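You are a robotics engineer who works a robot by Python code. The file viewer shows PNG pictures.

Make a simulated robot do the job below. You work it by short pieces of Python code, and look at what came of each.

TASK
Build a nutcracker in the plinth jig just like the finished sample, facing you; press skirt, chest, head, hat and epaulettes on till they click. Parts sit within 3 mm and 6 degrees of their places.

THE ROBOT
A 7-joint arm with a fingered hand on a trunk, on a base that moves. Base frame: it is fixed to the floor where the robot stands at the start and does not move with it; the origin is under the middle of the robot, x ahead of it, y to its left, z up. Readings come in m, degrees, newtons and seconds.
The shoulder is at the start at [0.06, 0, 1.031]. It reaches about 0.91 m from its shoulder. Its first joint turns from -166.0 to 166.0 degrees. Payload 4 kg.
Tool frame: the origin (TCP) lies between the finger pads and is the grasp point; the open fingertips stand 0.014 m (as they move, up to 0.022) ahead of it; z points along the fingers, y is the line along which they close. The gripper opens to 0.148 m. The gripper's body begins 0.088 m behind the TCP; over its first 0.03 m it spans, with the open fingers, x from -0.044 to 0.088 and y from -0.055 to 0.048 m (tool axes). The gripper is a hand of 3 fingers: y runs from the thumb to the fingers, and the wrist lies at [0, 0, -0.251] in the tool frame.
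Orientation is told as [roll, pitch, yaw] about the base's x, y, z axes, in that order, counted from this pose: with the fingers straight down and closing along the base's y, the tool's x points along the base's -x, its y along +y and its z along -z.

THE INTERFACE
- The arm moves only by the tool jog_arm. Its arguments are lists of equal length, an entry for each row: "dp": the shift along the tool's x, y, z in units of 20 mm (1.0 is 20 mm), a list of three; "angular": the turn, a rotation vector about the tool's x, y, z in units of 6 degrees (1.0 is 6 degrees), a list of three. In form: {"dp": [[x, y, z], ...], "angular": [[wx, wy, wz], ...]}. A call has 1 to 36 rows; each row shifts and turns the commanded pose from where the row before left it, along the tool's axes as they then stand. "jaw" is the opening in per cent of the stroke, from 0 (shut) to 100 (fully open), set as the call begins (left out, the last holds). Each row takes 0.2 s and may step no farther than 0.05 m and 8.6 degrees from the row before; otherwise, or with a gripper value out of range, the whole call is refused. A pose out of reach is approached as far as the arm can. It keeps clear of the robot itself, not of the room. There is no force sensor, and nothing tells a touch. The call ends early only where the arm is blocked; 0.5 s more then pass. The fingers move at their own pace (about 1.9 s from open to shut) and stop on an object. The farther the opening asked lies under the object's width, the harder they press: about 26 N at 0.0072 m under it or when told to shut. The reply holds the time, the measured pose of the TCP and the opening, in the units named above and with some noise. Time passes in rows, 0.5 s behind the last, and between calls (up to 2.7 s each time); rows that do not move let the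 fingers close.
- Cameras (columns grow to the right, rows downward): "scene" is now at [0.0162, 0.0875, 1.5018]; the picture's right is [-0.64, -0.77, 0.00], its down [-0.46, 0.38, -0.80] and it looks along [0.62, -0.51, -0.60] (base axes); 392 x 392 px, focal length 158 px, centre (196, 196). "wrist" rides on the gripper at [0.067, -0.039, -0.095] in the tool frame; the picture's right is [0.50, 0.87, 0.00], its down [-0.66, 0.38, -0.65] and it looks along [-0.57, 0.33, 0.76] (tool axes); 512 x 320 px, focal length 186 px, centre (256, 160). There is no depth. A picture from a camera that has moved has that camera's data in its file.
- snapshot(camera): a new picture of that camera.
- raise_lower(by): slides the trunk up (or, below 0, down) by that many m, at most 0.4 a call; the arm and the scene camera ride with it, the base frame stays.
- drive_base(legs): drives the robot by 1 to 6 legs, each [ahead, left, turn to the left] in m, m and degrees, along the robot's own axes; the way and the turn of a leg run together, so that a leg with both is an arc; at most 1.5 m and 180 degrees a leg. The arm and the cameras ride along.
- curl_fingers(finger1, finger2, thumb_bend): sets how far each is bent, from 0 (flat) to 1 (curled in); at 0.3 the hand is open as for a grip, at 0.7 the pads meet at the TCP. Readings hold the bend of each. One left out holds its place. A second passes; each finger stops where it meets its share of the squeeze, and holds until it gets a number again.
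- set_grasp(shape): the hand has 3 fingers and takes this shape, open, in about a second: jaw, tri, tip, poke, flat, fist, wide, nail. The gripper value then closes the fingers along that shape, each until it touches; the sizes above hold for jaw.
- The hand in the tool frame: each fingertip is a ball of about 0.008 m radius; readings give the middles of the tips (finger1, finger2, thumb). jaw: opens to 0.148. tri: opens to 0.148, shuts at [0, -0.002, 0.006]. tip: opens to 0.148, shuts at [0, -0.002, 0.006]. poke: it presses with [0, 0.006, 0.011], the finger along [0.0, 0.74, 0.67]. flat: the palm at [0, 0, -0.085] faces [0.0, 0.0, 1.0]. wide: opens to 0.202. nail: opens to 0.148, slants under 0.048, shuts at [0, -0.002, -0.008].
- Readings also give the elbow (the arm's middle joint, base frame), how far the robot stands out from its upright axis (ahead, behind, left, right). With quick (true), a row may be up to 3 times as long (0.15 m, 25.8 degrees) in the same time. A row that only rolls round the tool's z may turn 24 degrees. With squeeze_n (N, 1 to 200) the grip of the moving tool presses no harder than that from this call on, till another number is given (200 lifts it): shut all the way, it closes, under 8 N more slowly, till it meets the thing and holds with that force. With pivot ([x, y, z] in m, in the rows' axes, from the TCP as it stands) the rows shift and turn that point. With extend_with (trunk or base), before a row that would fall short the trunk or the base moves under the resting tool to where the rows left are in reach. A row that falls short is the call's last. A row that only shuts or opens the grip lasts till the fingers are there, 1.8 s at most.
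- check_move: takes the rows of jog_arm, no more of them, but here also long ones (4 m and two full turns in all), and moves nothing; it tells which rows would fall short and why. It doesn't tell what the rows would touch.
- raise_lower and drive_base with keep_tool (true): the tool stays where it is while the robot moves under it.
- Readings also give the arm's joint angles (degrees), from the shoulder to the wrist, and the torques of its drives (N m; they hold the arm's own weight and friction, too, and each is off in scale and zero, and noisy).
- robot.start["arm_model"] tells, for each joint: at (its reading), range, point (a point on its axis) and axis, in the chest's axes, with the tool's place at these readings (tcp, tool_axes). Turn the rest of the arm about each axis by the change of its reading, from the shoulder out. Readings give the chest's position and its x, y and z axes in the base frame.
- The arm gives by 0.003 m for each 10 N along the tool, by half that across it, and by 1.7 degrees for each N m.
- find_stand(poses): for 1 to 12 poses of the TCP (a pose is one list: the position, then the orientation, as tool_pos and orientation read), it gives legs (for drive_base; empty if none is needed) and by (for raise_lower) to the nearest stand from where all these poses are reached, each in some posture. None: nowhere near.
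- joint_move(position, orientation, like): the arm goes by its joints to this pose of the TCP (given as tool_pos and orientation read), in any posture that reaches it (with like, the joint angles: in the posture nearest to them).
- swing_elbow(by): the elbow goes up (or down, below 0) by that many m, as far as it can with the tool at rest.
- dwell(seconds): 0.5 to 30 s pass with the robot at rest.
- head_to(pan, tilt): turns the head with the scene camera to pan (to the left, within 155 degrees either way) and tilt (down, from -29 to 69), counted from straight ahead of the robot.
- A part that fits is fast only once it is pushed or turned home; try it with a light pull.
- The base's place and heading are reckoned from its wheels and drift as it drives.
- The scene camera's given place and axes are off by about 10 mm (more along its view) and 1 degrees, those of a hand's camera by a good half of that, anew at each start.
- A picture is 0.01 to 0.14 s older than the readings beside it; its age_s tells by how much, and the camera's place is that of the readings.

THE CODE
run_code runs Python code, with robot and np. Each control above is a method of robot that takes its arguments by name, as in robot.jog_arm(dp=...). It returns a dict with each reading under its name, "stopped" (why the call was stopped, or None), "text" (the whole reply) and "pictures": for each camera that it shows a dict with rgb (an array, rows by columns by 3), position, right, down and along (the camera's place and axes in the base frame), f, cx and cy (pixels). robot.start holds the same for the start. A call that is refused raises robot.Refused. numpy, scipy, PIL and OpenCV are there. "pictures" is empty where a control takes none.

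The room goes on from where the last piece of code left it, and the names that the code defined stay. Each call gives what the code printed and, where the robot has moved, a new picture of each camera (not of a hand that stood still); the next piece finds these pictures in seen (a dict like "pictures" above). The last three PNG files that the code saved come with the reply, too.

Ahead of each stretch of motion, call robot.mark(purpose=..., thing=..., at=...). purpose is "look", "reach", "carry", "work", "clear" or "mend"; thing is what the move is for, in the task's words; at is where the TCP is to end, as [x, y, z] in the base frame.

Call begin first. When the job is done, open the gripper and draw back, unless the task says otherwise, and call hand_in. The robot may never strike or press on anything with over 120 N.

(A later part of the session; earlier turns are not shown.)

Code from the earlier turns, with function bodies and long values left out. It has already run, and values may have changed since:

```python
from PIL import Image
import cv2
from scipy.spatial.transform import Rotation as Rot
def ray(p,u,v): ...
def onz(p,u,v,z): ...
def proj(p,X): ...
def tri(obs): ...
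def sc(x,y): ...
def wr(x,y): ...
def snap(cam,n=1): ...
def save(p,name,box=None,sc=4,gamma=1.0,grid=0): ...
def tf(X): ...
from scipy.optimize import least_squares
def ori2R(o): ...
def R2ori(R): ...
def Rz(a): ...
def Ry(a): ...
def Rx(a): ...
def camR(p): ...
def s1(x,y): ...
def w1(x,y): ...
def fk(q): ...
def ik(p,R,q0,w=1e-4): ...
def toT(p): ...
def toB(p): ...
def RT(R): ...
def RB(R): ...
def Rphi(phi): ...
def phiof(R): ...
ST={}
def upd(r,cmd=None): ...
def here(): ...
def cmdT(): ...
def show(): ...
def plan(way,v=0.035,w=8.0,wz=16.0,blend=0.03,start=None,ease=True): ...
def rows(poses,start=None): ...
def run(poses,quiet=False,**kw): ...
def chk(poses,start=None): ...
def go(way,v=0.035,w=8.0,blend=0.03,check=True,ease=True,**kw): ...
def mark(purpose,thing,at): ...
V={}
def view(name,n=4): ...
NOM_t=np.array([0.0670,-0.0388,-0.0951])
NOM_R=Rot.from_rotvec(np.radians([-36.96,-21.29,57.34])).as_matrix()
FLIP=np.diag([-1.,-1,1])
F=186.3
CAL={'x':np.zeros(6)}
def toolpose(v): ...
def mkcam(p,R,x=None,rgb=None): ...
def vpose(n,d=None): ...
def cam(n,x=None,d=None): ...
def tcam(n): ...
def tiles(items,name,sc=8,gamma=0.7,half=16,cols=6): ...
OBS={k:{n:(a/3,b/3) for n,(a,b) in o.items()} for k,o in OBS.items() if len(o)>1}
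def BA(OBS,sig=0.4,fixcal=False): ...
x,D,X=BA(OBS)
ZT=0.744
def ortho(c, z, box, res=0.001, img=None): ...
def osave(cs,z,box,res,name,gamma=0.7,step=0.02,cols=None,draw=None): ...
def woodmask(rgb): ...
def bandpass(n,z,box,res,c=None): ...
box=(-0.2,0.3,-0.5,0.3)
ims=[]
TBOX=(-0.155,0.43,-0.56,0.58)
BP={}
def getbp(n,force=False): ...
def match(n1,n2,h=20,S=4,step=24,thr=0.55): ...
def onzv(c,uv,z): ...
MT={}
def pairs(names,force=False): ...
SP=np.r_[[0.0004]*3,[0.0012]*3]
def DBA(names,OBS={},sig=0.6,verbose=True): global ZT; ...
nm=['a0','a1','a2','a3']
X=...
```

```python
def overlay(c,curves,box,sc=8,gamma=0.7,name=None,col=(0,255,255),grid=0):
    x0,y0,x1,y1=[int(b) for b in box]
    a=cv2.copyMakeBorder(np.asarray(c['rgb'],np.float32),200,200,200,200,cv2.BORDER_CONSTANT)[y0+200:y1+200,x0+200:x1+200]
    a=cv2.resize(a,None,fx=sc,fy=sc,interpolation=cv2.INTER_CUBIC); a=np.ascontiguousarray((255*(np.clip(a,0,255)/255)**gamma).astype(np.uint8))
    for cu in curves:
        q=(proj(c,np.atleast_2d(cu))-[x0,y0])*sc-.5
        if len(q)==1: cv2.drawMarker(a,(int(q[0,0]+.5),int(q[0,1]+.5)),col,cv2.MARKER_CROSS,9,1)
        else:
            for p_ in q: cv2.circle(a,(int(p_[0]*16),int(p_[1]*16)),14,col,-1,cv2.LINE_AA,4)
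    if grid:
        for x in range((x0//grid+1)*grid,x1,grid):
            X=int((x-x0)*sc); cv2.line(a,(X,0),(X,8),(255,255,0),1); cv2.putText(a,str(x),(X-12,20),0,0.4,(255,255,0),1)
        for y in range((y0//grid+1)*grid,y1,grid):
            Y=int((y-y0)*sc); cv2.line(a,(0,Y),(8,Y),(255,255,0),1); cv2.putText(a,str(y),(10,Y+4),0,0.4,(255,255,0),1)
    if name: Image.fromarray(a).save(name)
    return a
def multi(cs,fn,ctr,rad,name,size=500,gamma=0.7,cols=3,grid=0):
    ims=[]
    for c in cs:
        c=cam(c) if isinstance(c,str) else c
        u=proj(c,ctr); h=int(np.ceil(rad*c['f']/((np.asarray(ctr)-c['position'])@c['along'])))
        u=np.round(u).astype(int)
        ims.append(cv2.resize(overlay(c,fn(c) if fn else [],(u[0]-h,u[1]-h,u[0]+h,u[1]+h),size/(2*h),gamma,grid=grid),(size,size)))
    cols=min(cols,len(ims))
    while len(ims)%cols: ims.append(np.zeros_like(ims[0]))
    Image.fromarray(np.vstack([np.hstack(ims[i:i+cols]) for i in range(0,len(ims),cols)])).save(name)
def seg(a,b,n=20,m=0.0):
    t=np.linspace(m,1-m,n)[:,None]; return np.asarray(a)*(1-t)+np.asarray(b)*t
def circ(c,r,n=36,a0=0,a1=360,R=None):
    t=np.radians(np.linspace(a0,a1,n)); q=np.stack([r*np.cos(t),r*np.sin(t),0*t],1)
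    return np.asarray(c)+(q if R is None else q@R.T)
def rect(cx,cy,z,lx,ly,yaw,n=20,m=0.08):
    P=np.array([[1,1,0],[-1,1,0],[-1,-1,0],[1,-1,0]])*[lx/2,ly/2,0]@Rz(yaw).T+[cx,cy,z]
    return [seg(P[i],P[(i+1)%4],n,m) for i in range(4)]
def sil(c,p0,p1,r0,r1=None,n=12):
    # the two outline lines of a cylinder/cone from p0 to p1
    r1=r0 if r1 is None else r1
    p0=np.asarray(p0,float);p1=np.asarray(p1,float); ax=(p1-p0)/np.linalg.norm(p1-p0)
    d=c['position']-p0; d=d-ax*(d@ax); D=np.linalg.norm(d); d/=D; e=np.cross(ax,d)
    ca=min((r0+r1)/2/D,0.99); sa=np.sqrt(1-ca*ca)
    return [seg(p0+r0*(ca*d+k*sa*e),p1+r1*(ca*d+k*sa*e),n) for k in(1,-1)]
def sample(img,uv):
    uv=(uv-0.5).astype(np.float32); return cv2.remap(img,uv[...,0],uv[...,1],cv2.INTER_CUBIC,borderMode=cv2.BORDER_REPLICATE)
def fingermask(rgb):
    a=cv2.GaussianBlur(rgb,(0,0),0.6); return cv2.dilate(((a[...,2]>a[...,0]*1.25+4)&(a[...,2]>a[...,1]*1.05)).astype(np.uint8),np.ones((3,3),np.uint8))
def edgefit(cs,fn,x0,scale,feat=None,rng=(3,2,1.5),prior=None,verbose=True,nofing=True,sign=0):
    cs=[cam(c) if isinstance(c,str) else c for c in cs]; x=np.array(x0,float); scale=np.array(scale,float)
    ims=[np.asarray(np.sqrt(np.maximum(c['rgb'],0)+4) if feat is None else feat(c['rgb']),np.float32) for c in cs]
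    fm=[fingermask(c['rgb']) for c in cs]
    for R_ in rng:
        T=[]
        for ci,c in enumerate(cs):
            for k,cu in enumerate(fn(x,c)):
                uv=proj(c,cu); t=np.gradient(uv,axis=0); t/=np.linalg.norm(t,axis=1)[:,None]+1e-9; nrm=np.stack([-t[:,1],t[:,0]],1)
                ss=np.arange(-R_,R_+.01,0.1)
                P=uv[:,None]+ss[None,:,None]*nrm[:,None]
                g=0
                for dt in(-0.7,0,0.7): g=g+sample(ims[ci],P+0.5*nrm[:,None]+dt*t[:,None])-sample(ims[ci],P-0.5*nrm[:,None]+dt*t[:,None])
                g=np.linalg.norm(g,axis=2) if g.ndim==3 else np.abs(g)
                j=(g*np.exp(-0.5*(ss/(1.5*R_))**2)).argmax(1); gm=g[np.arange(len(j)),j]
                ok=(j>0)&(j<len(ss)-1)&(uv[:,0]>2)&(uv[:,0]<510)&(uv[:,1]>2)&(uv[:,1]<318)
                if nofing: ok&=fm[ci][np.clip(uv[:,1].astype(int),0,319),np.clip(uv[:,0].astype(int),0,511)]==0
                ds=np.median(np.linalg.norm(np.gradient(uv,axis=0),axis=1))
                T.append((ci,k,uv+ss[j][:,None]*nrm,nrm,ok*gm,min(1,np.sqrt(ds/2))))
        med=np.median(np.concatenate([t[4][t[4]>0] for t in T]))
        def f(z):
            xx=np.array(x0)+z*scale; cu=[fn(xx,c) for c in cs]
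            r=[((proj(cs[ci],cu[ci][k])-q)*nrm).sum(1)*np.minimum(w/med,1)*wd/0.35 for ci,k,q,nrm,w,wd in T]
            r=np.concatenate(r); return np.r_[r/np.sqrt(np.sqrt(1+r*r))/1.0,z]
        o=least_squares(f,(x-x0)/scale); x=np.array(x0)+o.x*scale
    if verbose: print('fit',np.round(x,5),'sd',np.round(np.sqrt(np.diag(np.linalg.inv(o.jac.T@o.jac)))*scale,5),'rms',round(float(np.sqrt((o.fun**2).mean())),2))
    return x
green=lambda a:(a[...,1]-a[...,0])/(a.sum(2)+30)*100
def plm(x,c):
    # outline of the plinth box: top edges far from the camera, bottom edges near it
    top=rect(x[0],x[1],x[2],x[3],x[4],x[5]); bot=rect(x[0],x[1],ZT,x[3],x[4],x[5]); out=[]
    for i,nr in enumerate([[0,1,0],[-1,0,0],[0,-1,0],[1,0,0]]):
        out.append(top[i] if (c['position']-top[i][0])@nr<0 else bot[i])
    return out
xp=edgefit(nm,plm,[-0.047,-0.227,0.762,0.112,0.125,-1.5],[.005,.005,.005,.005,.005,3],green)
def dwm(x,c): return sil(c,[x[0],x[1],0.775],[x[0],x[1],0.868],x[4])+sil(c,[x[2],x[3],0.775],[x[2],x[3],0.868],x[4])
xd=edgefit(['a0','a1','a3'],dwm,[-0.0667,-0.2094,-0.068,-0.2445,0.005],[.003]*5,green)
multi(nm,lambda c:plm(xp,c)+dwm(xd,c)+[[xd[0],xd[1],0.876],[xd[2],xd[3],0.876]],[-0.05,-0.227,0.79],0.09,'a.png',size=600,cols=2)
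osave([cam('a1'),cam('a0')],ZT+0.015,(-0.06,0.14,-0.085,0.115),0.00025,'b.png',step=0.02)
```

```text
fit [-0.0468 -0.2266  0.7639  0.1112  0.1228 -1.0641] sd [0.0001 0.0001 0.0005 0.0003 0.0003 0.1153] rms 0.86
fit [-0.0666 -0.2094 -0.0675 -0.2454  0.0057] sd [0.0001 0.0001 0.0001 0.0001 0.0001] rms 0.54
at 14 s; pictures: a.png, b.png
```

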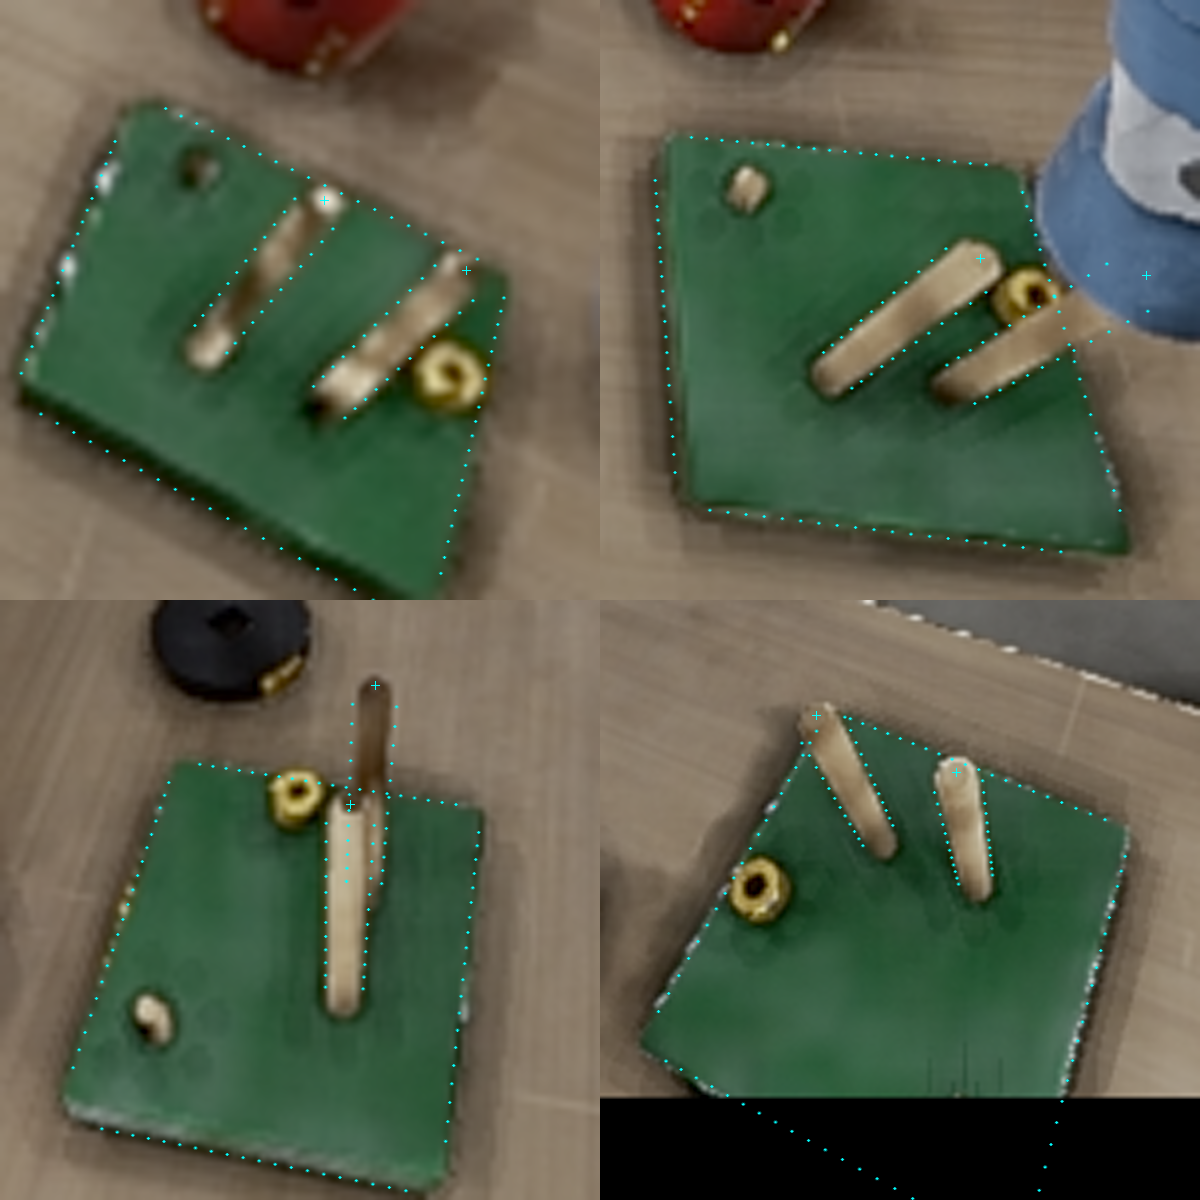

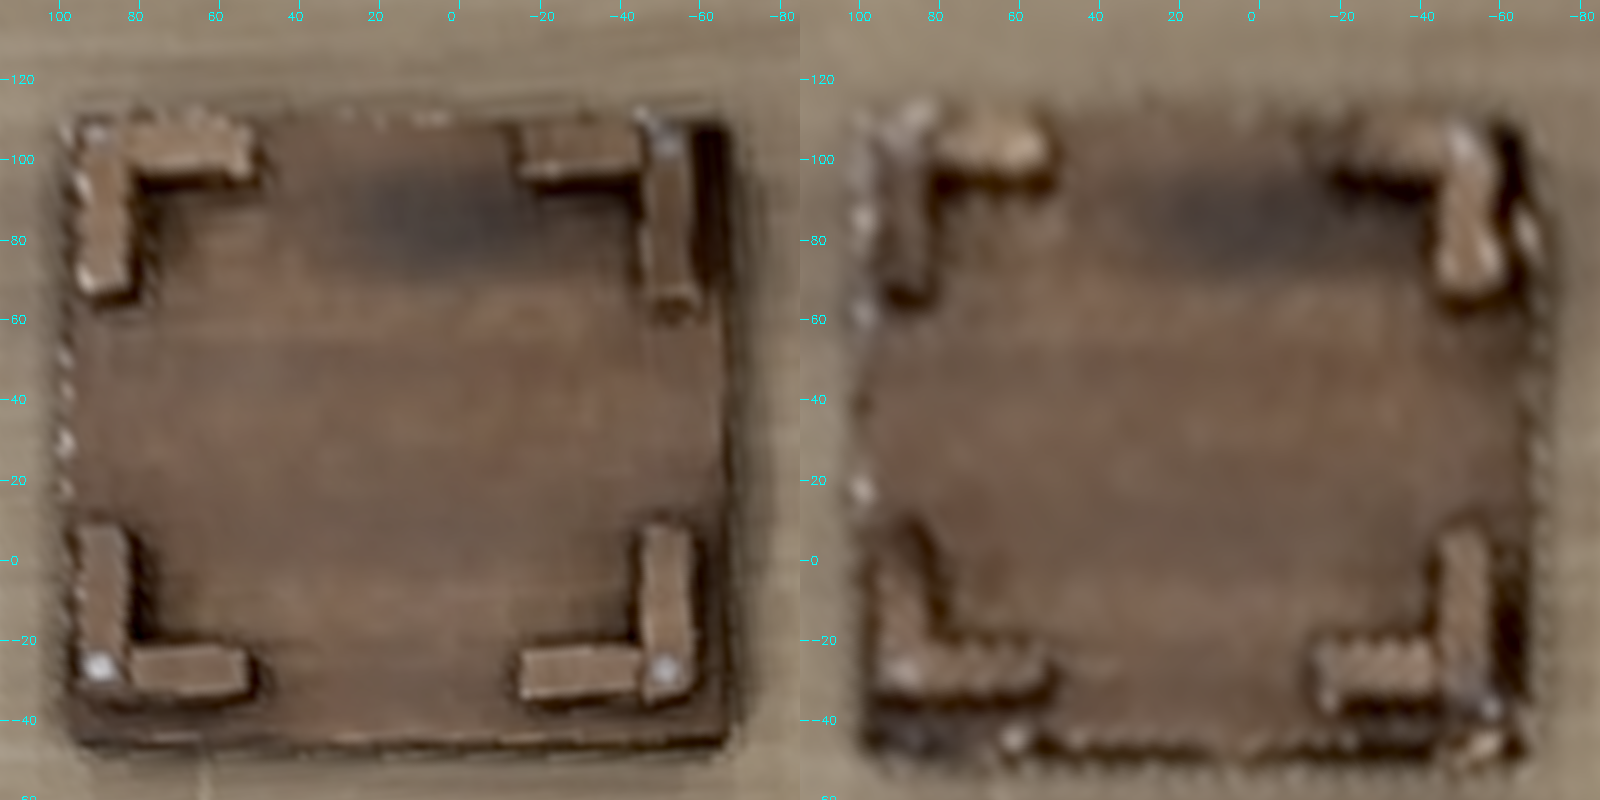

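```python
print(tri([(cam('a1'),*proj(cam('a1'),[0.104,-0.052,ZT+0.015])),(cam('a2'),360/3,937/3)]))
mark('reach','plinth',[-0.0666,-0.2094,0.852])
go([([-0.0666,-0.2094,0.905],-151),([-0.0666,-0.2094,0.852],-151)],v=0.018,blend=0.012,jaw=28); view('a4')
print(ST['r']['fingertips'])
def tips(c,n=None):
    p,R=vpose(n); out=[]
    for t in V[n]['r']['fingertips']:
        q=p+R@np.array(t); d=q-c['position']; d/=np.linalg.norm(d); e=np.cross(d,[0,0,1]); e/=np.linalg.norm(e)
        out.append(circ(q,0.008,24,R=np.stack([e,np.cross(d,e),d],1)))
    return out
c=cam('a4'); overlay(c,tips(c,'a4')+dwm(xd,c)+plm(xp,c),(106,40,406,320),4.5,name='a.png'); print(vpose('a4')[0])
```

```text
(array([ 0.1007, -0.0523,  0.7634]), [array([-0.1,  0. ]), array([ 0. , -0.1])])
t 16.6 T [-0.0672 -0.2093  0.8532] rpy [ -0.2  -0.1 178.7] phi 208.7 err mm [-0.6  0.1  1.2] deg [ 0.2  0.1 -0.3] w 0.0462 stop None
  q [14.1, 70.4, -69.4, 97.2, 71.5, 68.4, -12.6] tau [-0.41, -22.25, -4.9, -2.1, -0.01, 0.01, -0.06] bend [0.6, 0.6, 0.56]
a4 mount [ 0.0685 -0.0406 -0.0947] [-37.06 -21.36  57.28] | vs cmd [ 0.0683 -0.04   -0.0959] [-36.89 -21.65  57.48]
[[0.0242, 0.0143, 0.0049], [-0.0237, 0.0142, 0.0047], [-0.0003, -0.0337, 0.0052]]
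[-0.0665 -0.2084  0.853 ]
at 17 s; pictures: scene, wrist, a.png
```

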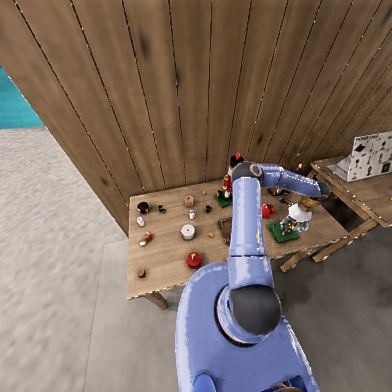

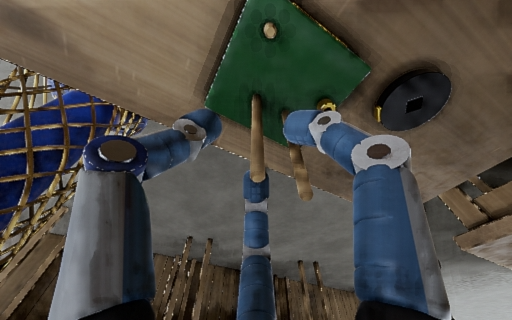

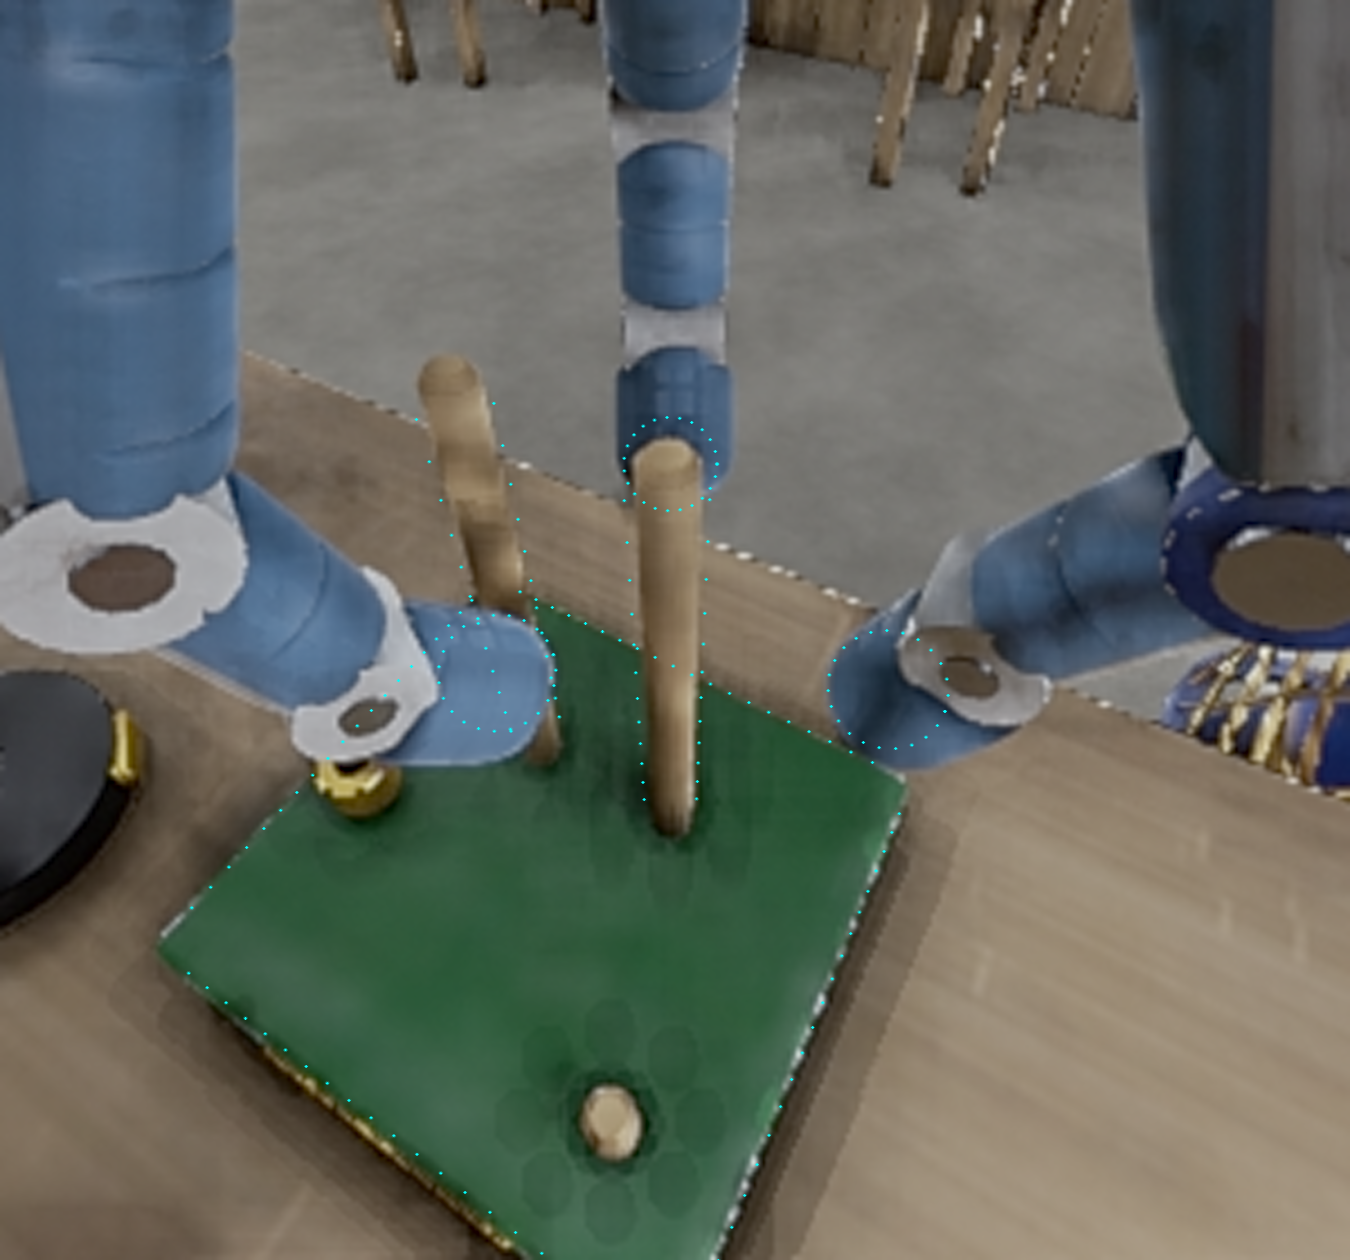

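```python
def grip(jaw,n=1,**kw):
    r=robot.jog_arm(dp=[[0,0,0]]*n,angular=[[0,0,0]]*n,jaw=jaw,**kw); upd(r,(ST['cp'],ST['cR'])); show(); print('  tips',r['fingertips']); return r
grip(0)
mark('carry','plinth',[0.056,0.0,0.86])
go([([-0.0666,-0.2094,0.89],-151)],v=0.012); view('a5'); print(ST['r']['fingertips'])
c=cam('a5'); dz=np.array([0,0,0.038]); overlay(c,tips(c,'a5')+[q+dz for q in dwm(xd,c)+plm(xp,c)],(106,40,406,320),4.5,name='a.png'); print(vpose('a5')[0])
```

```text
t 18.9 T [-0.0671 -0.2092  0.853 ] rpy [ -0.1  -0.1 178.7] phi 208.7 err mm [-0.5  0.2  1. ] deg [ 0.1  0.1 -0.3] w 0.0038 stop None
  q [14.0, 70.4, -69.4, 97.2, 71.6, 68.3, -12.6] tau [-0.22, -22.42, -5.03, -2.34, 0.01, 0.07, -0.03] bend [0.7, 0.7, 0.69]
  tips [[0.0084, 0.0039, 0.005], [-0.009, 0.0038, 0.0049], [0.0001, -0.0059, 0.0052]]
t 20.2 T [-0.0667 -0.2086  0.8913] rpy [ -0.2  -0.1 178.7] phi 208.7 err mm [-0.1  0.8  1.3] deg [ 0.2  0.1 -0.3] w 0.0037 stop None
  q [12.9, 67.6, -73.0, 97.1, 68.5, 71.7, -11.5] tau [-0.15, -22.0, -5.14, -3.23, -0.03, 0.15, 0.0] bend [0.69, 0.69, 0.69]
a5 mount [ 0.0672 -0.0393 -0.0955] [-37.   -21.35  57.39] | vs cmd [ 0.0674 -0.0394 -0.0968] [-36.83 -21.64  57.6 ]
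[[0.0084, 0.0039, 0.005], [-0.009, 0.0038, 0.0049], [0.0001, -0.0059, 0.0052]]
[-0.0666 -0.2083  0.8915]
at 20 s; pictures: scene, wrist, a.png
```

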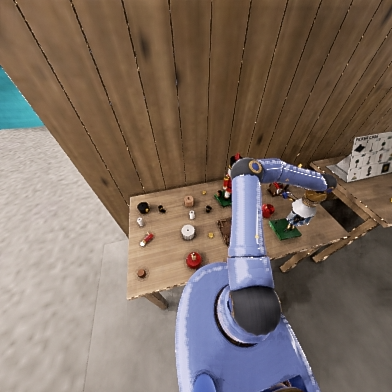

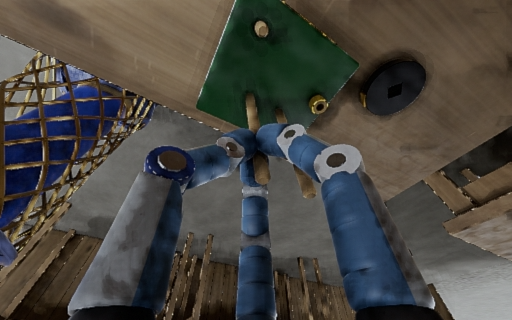

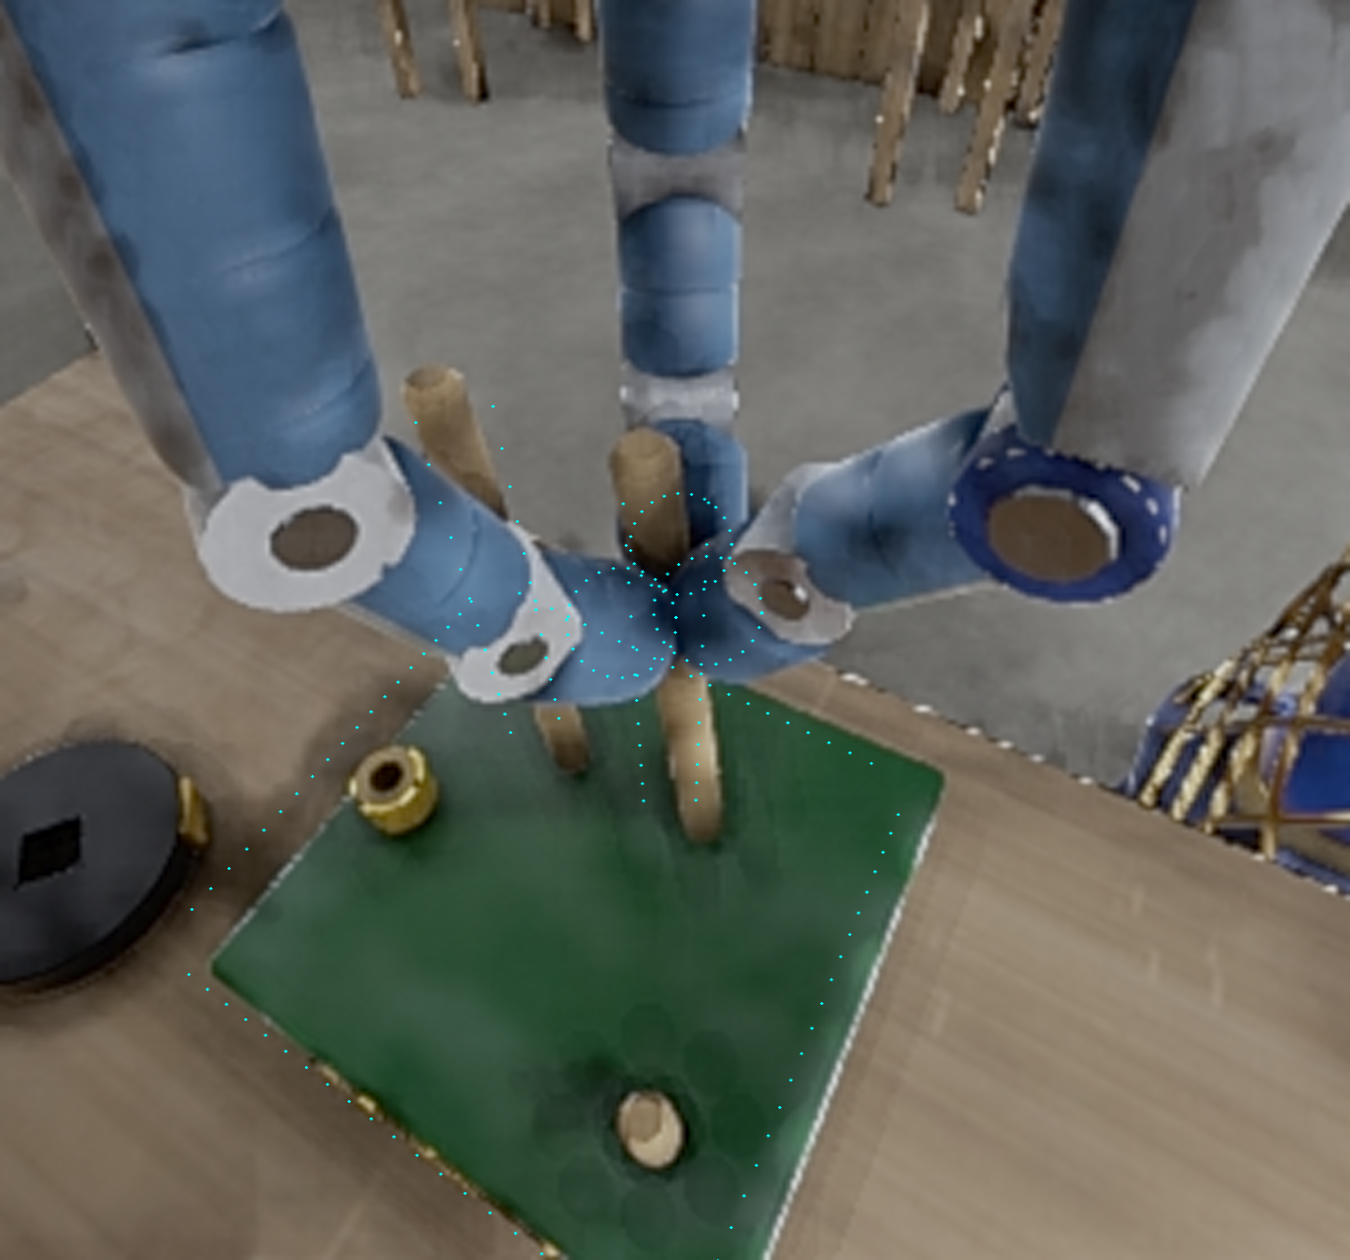

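```python
nm=['a0','a1','a2','a3','a4']
for it in range(2):
    for n in nm: getbp(n,True)
    pairs(nm,True); X=DBA(nm,OBS,verbose=it==1)
xp=edgefit(nm,plm,xp,[.005,.005,.005,.005,.005,3],green)
xd=edgefit(['a1','a3','a4'],dwm,xd,[.003]*5,None)
Rp=Rz(xp[5]); cp=np.array([xp[0],xp[1],xp[2]])
def pl_loc(X): return Rp.T@(np.asarray(X)-cp)
c4=cam('a4'); pegtop,e=tri([(c4,106+611/4.5,40+1115/4.5),(cam('a2'),679/3,664/3),(cam('a1'),964/3,676/3)]); print(e)
print('dowels',pl_loc([xd[0],xd[1],0.877]),pl_loc([xd[2],xd[3],.877]),'peg',pl_loc(pegtop),'sock',pl_loc(X['sock']))
print(tri([(c4,106+667/4.5,40+458/4.5),(cam('a3'),723/3,712/3),(cam('a1'),1090/3,718/3)]))
def plinth(p,R,c,dow=True,lx=0.1108,ly=0.1215):
    top=rect(0,0,0,lx,ly,0); bot=rect(0,0,-0.02,lx,ly,0); out=[]; cl=R.T@(c['position']-p)
    for i,nr in enumerate([[0,1,0],[-1,0,0],[0,-1,0],[1,0,0]]):
        out.append((top[i] if (cl-top[i][0])@nr<0 else bot[i])@R.T+p)
    if dow:
        for y in(0.018,-0.018):
            out+=sil(c,p+R@[-0.02,y,0.004],p+R@[-0.02,y,0.04],0.005)+sil(c,p+R@[-0.02,y,0.095],p+R@[-0.02,y,0.108],0.005,n=5)
    return out
def pose6(x,R0_): return x[:3],Rot.from_rotvec(np.radians(x[3:6])).as_matrix()@R0_
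c=cam('a5')
# first guess from clicked points
pts=np.array([[0.0554,-0.0607,0],[-0.0554,0.0607,0],pl_loc(pegtop),pl_loc(X['sock']),[-0.02,0.018,0.113],[-0.02,-0.018,0.113]])
uv=np.array([[212,965],[945,775],[644,1112],[386,777],[646,447],[433,380]])/4.5+[106,40]
o=least_squares(lambda x:(proj(c,pts@pose6(x,Rp)[1].T+x[:3])-uv).ravel(),np.r_[cp+[0,0,.038],0,0,0],x_scale=[.001]*3+[1]*3); print(o.x,o.fun)
xh=edgefit([c],lambda x,c:plinth(*pose6(x,Rp),c),o.x,[.002]*3+[2]*3,green,rng=(2,1.5))
overlay(c,plinth(*pose6(xh,Rp),c),(106,40,406,320),4.5,name='a.png')
```

```text
cal mm [-0.8585  0.0452  0.0382] deg [-0.3257  0.0519  0.2845] zt 0.7439 sd [0.4491 0.4923 3.9965] [0.059  0.1543 0.19  ]
a0 a1 16 rms [0.27 0.65] med mm [-0.06  0.01] | a0 a2 7 rms [0.13 0.4 ] med mm [ 0.02 -0.16] | a0 a3 17 rms [0.29 0.57] med mm [ 0.04 -0.04] | a1 a2 95 rms [0.2  0.61] med mm [ 0.01 -0.01] | a1 a3 37 rms [0.37 0.67] med mm [ 0.02 -0.01] | a2 a3 36 rms [0.4  0.54] med mm [0.04 0.  ] | a0 a4 14 rms [0.32 0.5 ] med mm [-0.01  0.01] | a1 a4 27 rms [0.48 0.58] med mm [-0.   -0.11] | a2 a4 31 rms [0.42 0.58] med mm [ 0.01 -0.39] | a3 a4 31 rms [0.31 0.48] med mm [0.02 0.05] | 
cal mm [-0.876   0.031   0.0439] deg [-0.3278  0.0486  0.2952] zt 0.7439 sd [0.4488 0.4921 3.9965] [0.059  0.1543 0.1899]
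a0 [0.26 0.03 0.12] [ 0.01 -0.07  0.01]
a1 [-0.43  0.07  0.04] [-0.01  0.05 -0.04]
a2 [ 0.17 -0.22  0.02] [ 0.01 -0.02 -0.02]
a3 [ 0.13  0.1  -0.1 ] [-0.02 -0.    0.03]
a4 [-0.13  0.03 -0.08] [ 0.01 -0.    0.01]
fit [-0.0466 -0.2267  0.7629  0.112   0.1237 -1.3037] sd [0.0001 0.0001 0.0003 0.0002 0.0002 0.0792] rms 0.82
fit [-0.0666 -0.2093 -0.0674 -0.2453  0.0048] sd [0.0001 0.0001 0.0001 0.0001 0.0001] rms 0.44
[array([-0.2,  0.1]), array([0.3, 0.8]), array([ 0.6, -0.4])]
dowels [-0.0204  0.0169  0.1141] [-0.0204 -0.0192  0.1141] peg [0.0343 0.0371 0.0179] sock [ 0.0078 -0.0487  0.0126]
(array([-0.0666, -0.2093,  0.8756]), [array([-0.2, -0.3]), array([0.3, 0.6]), array([0.3, 0.2])])
[-0.0498 -0.22    0.7998  5.354   1.299   0.1286] [ 0.1565 -0.0138 -0.413   0.0474  0.1209  0.2868  0.149  -0.2026  0.021  -0.0823 -0.0693 -0.0489]
fit [-0.0487 -0.2197  0.8011  3.7426  3.161   0.265 ] sd [0.0001 0.0001 0.0003 0.3194 0.4308 0.1144] rms 0.55
at 20 s; pictures: a.png
```

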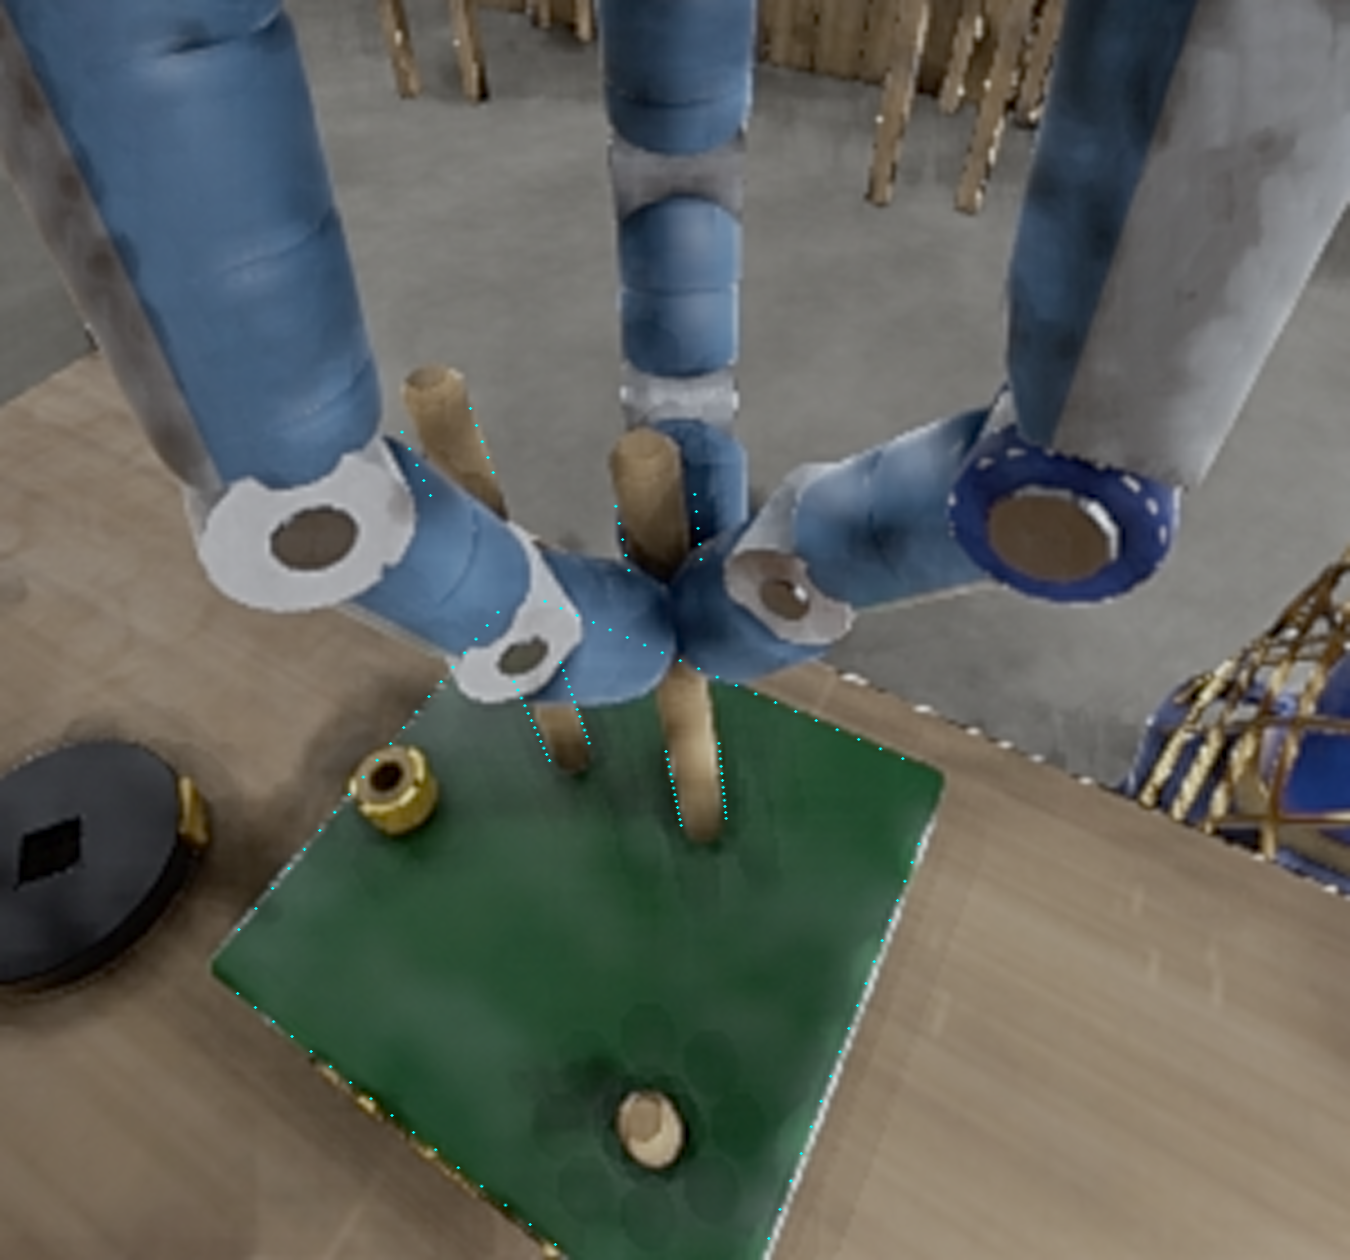

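```python
PLpts=pts.copy()
go([([-0.06,-0.18,0.945],-135),([0.0,-0.08,0.95],-50),([0.052,-0.002,0.93],22),([0.056,0.0,0.895],30)],v=0.03,blend=0.03); view('a6')
print(ST['r']['elbow'],toT(ST['r']['elbow']))
c=cam('a6'); overlay(c,[],(86,60,426,320),4.5,name='a.png',grid=20)
```

```text
t 25.7 T [0.0551 0.0001 0.8969] rpy [ 0.2 -0.4 -0.2] phi 29.8 err mm [-0.9  0.1  1.9] deg [ 0.2 -0.4 -0.2] w 0.0035 stop None
  q [-7.6, 40.7, -46.1, 110.5, 40.9, 46.4, -151.1] tau [-0.53, -18.41, -2.86, -5.1, -0.09, 0.01, -0.03] bend [0.69, 0.69, 0.69]
a6 mount [ 0.0673 -0.0372 -0.0957] [-36.97 -21.29  57.13] | vs cmd [ 0.0691 -0.0372 -0.097 ] [-37.34 -21.62  57.25]
[0.4712, -0.2187, 1.3509] [-0.0892  0.2099  1.3509]
at 26 s; pictures: scene, wrist, a.png
```

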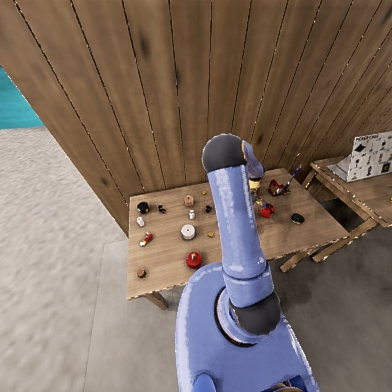

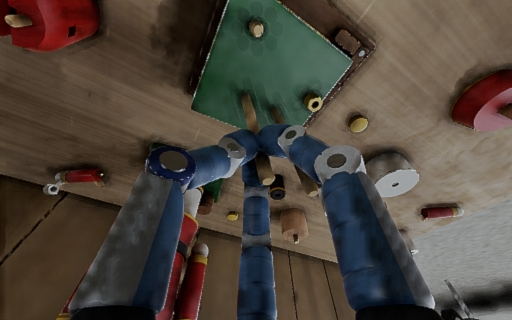

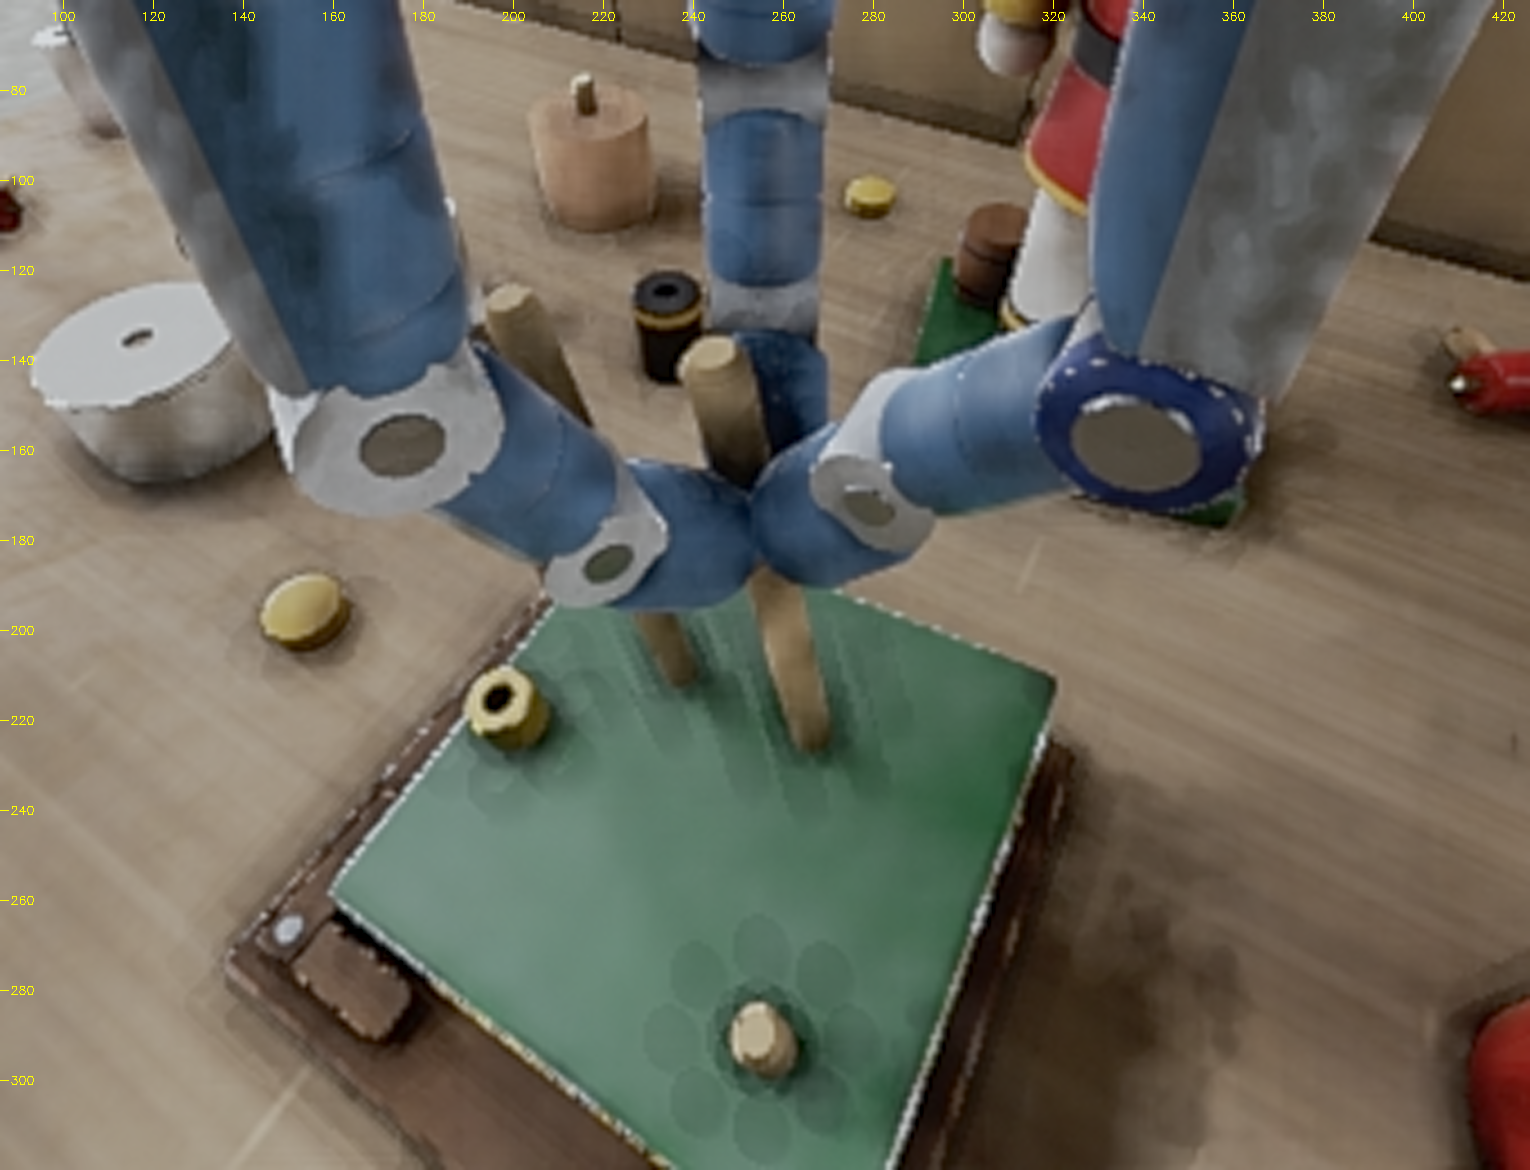

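```python
nm=['a0','a1','a2','a3','a4','a6']
for it in range(2):
    for n in nm: getbp(n,True)
    pairs(nm,True); X=DBA(nm,OBS,verbose=it==1)
c=cam('a6'); c1=cam('a1')
uv=np.array([[328,893],[1057,680],[757,1025],[497,698],[710,355],[511,298]])/4.5+[86,60]
def pnp(c,pts,uv,p0,R0_):
    o=least_squares(lambda x:(proj(c,pts@pose6(x,R0_)[1].T+x[:3])-uv).ravel(),np.r_[p0,0,0,0],x_scale=[.001]*3+[1]*3); print('pnp',o.x,np.round(o.fun,1)); return pose6(o.x,R0_)
PLpts[4:,1]=[0.017,-0.019]; PLpts[4:,0]=-0.0204
ph,Rh=pnp(c,PLpts,uv,[0.036,0.018,0.81],Rz(180))
print('bottom corners',np.array([[a*.055,b*.06,-.02] for a in(1,-1) for b in(1,-1)])@Rh.T+ph)
print('NL screw',tri([(c,86+289/4.5,60+929/4.5),(c1,523/3,678/3)]))
print('NR',onz(c1,738/3,695.5/3,0.7634))
osave([c1,c],0.7634,(-0.06,0.14,-0.085,0.115),0.00025,'b.png',step=0.02)
```

```text
cal mm [-0.9444  0.6283 -0.115 ] deg [-0.3117 -0.1029  0.4248] zt 0.7439 sd [0.3241 0.3149 3.9896] [0.0531 0.0917 0.1119]
a0 a1 16 rms [0.25 0.59] med mm [-0.07 -0.02] | a0 a2 7 rms [0.12 0.41] med mm [ 0.04 -0.16] | a0 a3 17 rms [0.28 0.57] med mm [ 0.04 -0.02] | a1 a2 95 rms [0.26 0.61] med mm [-0.01 -0.04] | a1 a3 38 rms [0.36 0.63] med mm [ 0.01 -0.03] | a2 a3 35 rms [0.4  0.53] med mm [0.04 0.01] | a0 a4 14 rms [0.3  0.49] med mm [-0.   -0.01] | a1 a4 27 rms [0.55 0.6 ] med mm [-0.02 -0.09] | a2 a4 28 rms [0.44 0.56] med mm [ 0.01 -0.49] | a3 a4 31 rms [0.33 0.48] med mm [-0.01  0.03] | a1 a6 46 rms [0.82 0.67] med mm [0.03 0.03] | a2 a6 13 rms [0.16 0.27] med mm [-0.    0.06] | 
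cal mm [-0.9205  0.6251 -0.1002] deg [-0.3118 -0.097   0.4136] zt 0.7439 sd [0.3211 0.3078 3.9895] [0.0526 0.0899 0.11  ]
a0 [0.24 0.15 0.13] [ 0.04 -0.06  0.01]
a1 [-0.3  -0.21  0.01] [ 0.01  0.08 -0.05]
a2 [ 0.09 -0.18 -0.  ] [ 0.01 -0.02 -0.02]
a3 [ 0.19  0.08 -0.13] [-0.03 -0.    0.02]
a4 [-0.1   0.01 -0.15] [-0.   -0.   -0.01]
a6 [-0.12  0.15  0.15] [-0.06 -0.04  0.03]
pnp [ 0.0396  0.0089  0.8048 -8.271  -2.6891  0.3482] [ 1.  -0.4 -0.8 -0.  -0.3  0.7 -0.2  0.3  0.7 -0.6 -0.6  0.2]
bottom corners [[-0.0142 -0.0539  0.7911]
 [-0.0146  0.0649  0.7738]
 [ 0.0956 -0.0528  0.7962]
 [ 0.0953  0.0659  0.7789]]
NL screw (array([-0.0277,  0.0883,  0.7612]), [array([-0.1, -0.1]), array([0., 0.])])
NR [-0.0288 -0.0519  0.7634]
at 26 s; pictures: b.png
```

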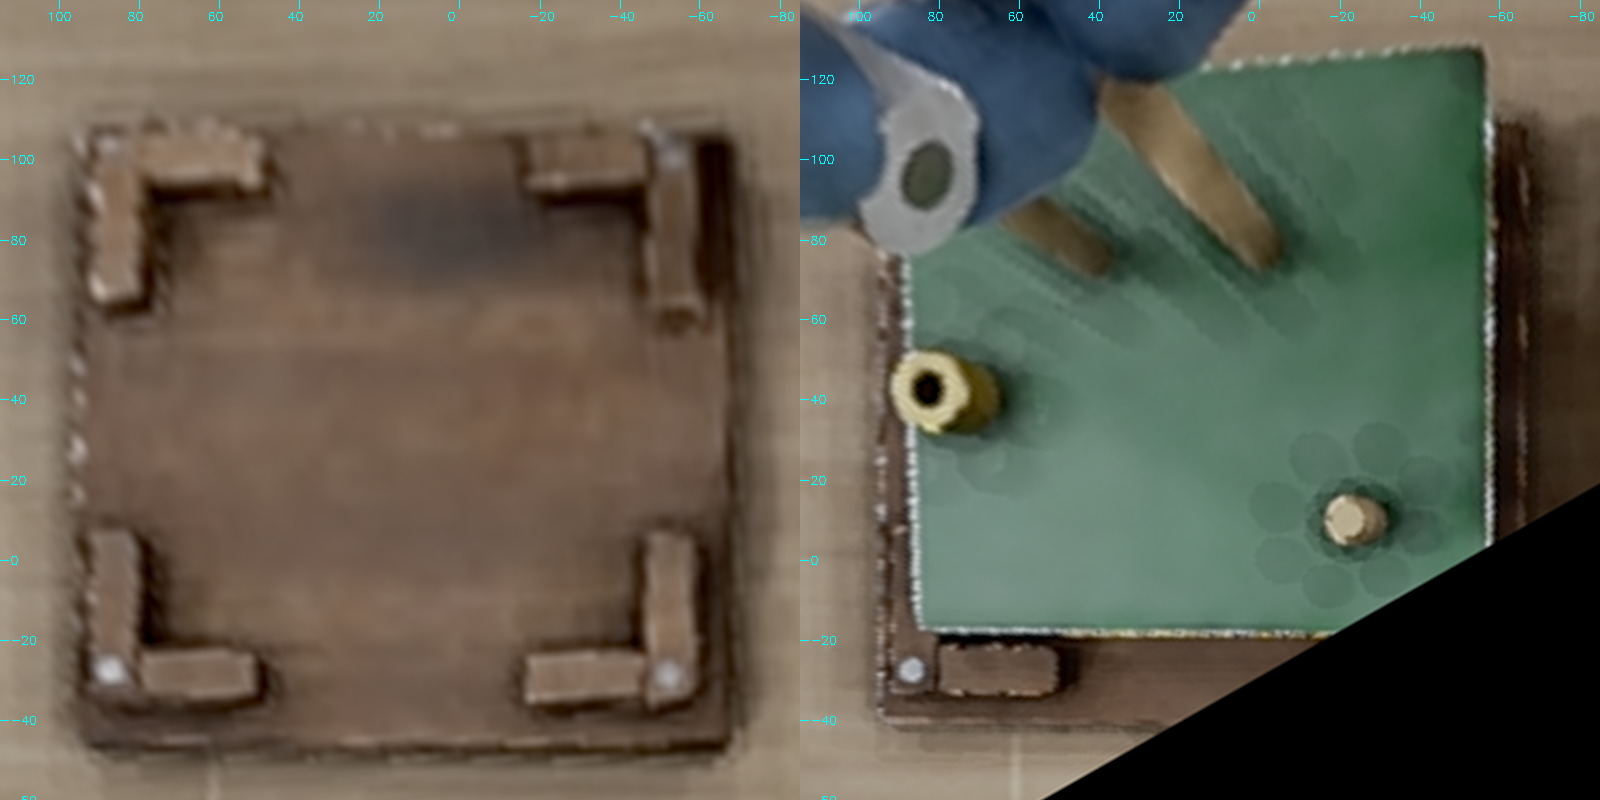

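```python
JC=np.array([0.0367,0.0175,0.750])
pt,Rt=vpose('a6'); g_loc=Rh.T@(pt+Rt@[0,0,0.005]-ph); print(g_loc)
low=np.array([0.055,-0.06,-0.0195]); lowW=JC+Rz(180)@[0.055,-0.06,0]
rv=Rot.from_matrix(Rh@Rz(180).T).as_rotvec(); rv[2]=0
def handat(k,dz=0): return lowW+Rot.from_rotvec(rv*k).as_matrix()@Rz(180)@(g_loc-low)+[0,0,0.005+dz]
off=cmdT()[0]-pt; print(off,[handat(k) for k in(1.08,0.5,0)])
go([(handat(1.05,0.016)+off,29.7),(handat(1.08,0.0)+off,29.7),(handat(0.0,-0.001)+off,29.7)],v=0.007,blend=0.002); view('a7')
c=cam('a7'); overlay(c,plinth(JC+[0,0,0.0195],Rz(180),c),(86,60,426,320),4.5,name='a.png',grid=20)
```

```text
[-0.0192  0.0204  0.0847]
[ 0.0012 -0.0011 -0.0024] [array([0.0502, 0.0146, 0.874 ]), array([0.0533, 0.0049, 0.8664]), array([ 0.0559, -0.0029,  0.8592])]
t 28.3 T [ 0.0589 -0.0024  0.8562] rpy [ 0.1 -0.2 -0.2] phi 29.8 err mm [1.8 1.5 0.3] deg [ 0.1 -0.2  0.1] w 0.0046 stop None
  q [-3.4, 45.1, -41.2, 109.4, 44.1, 42.6, -153.4] tau [-0.37, -20.08, -2.76, -3.81, -0.09, -0.11, -0.01] bend [0.71, 0.71, 0.72]
a7 mount [ 0.0661 -0.0388 -0.0959] [-36.98 -21.14  57.31] | vs cmd [ 0.0646 -0.0376 -0.0959] [-37.19 -21.24  57.18]
at 28 s; pictures: scene, wrist, a.png
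```

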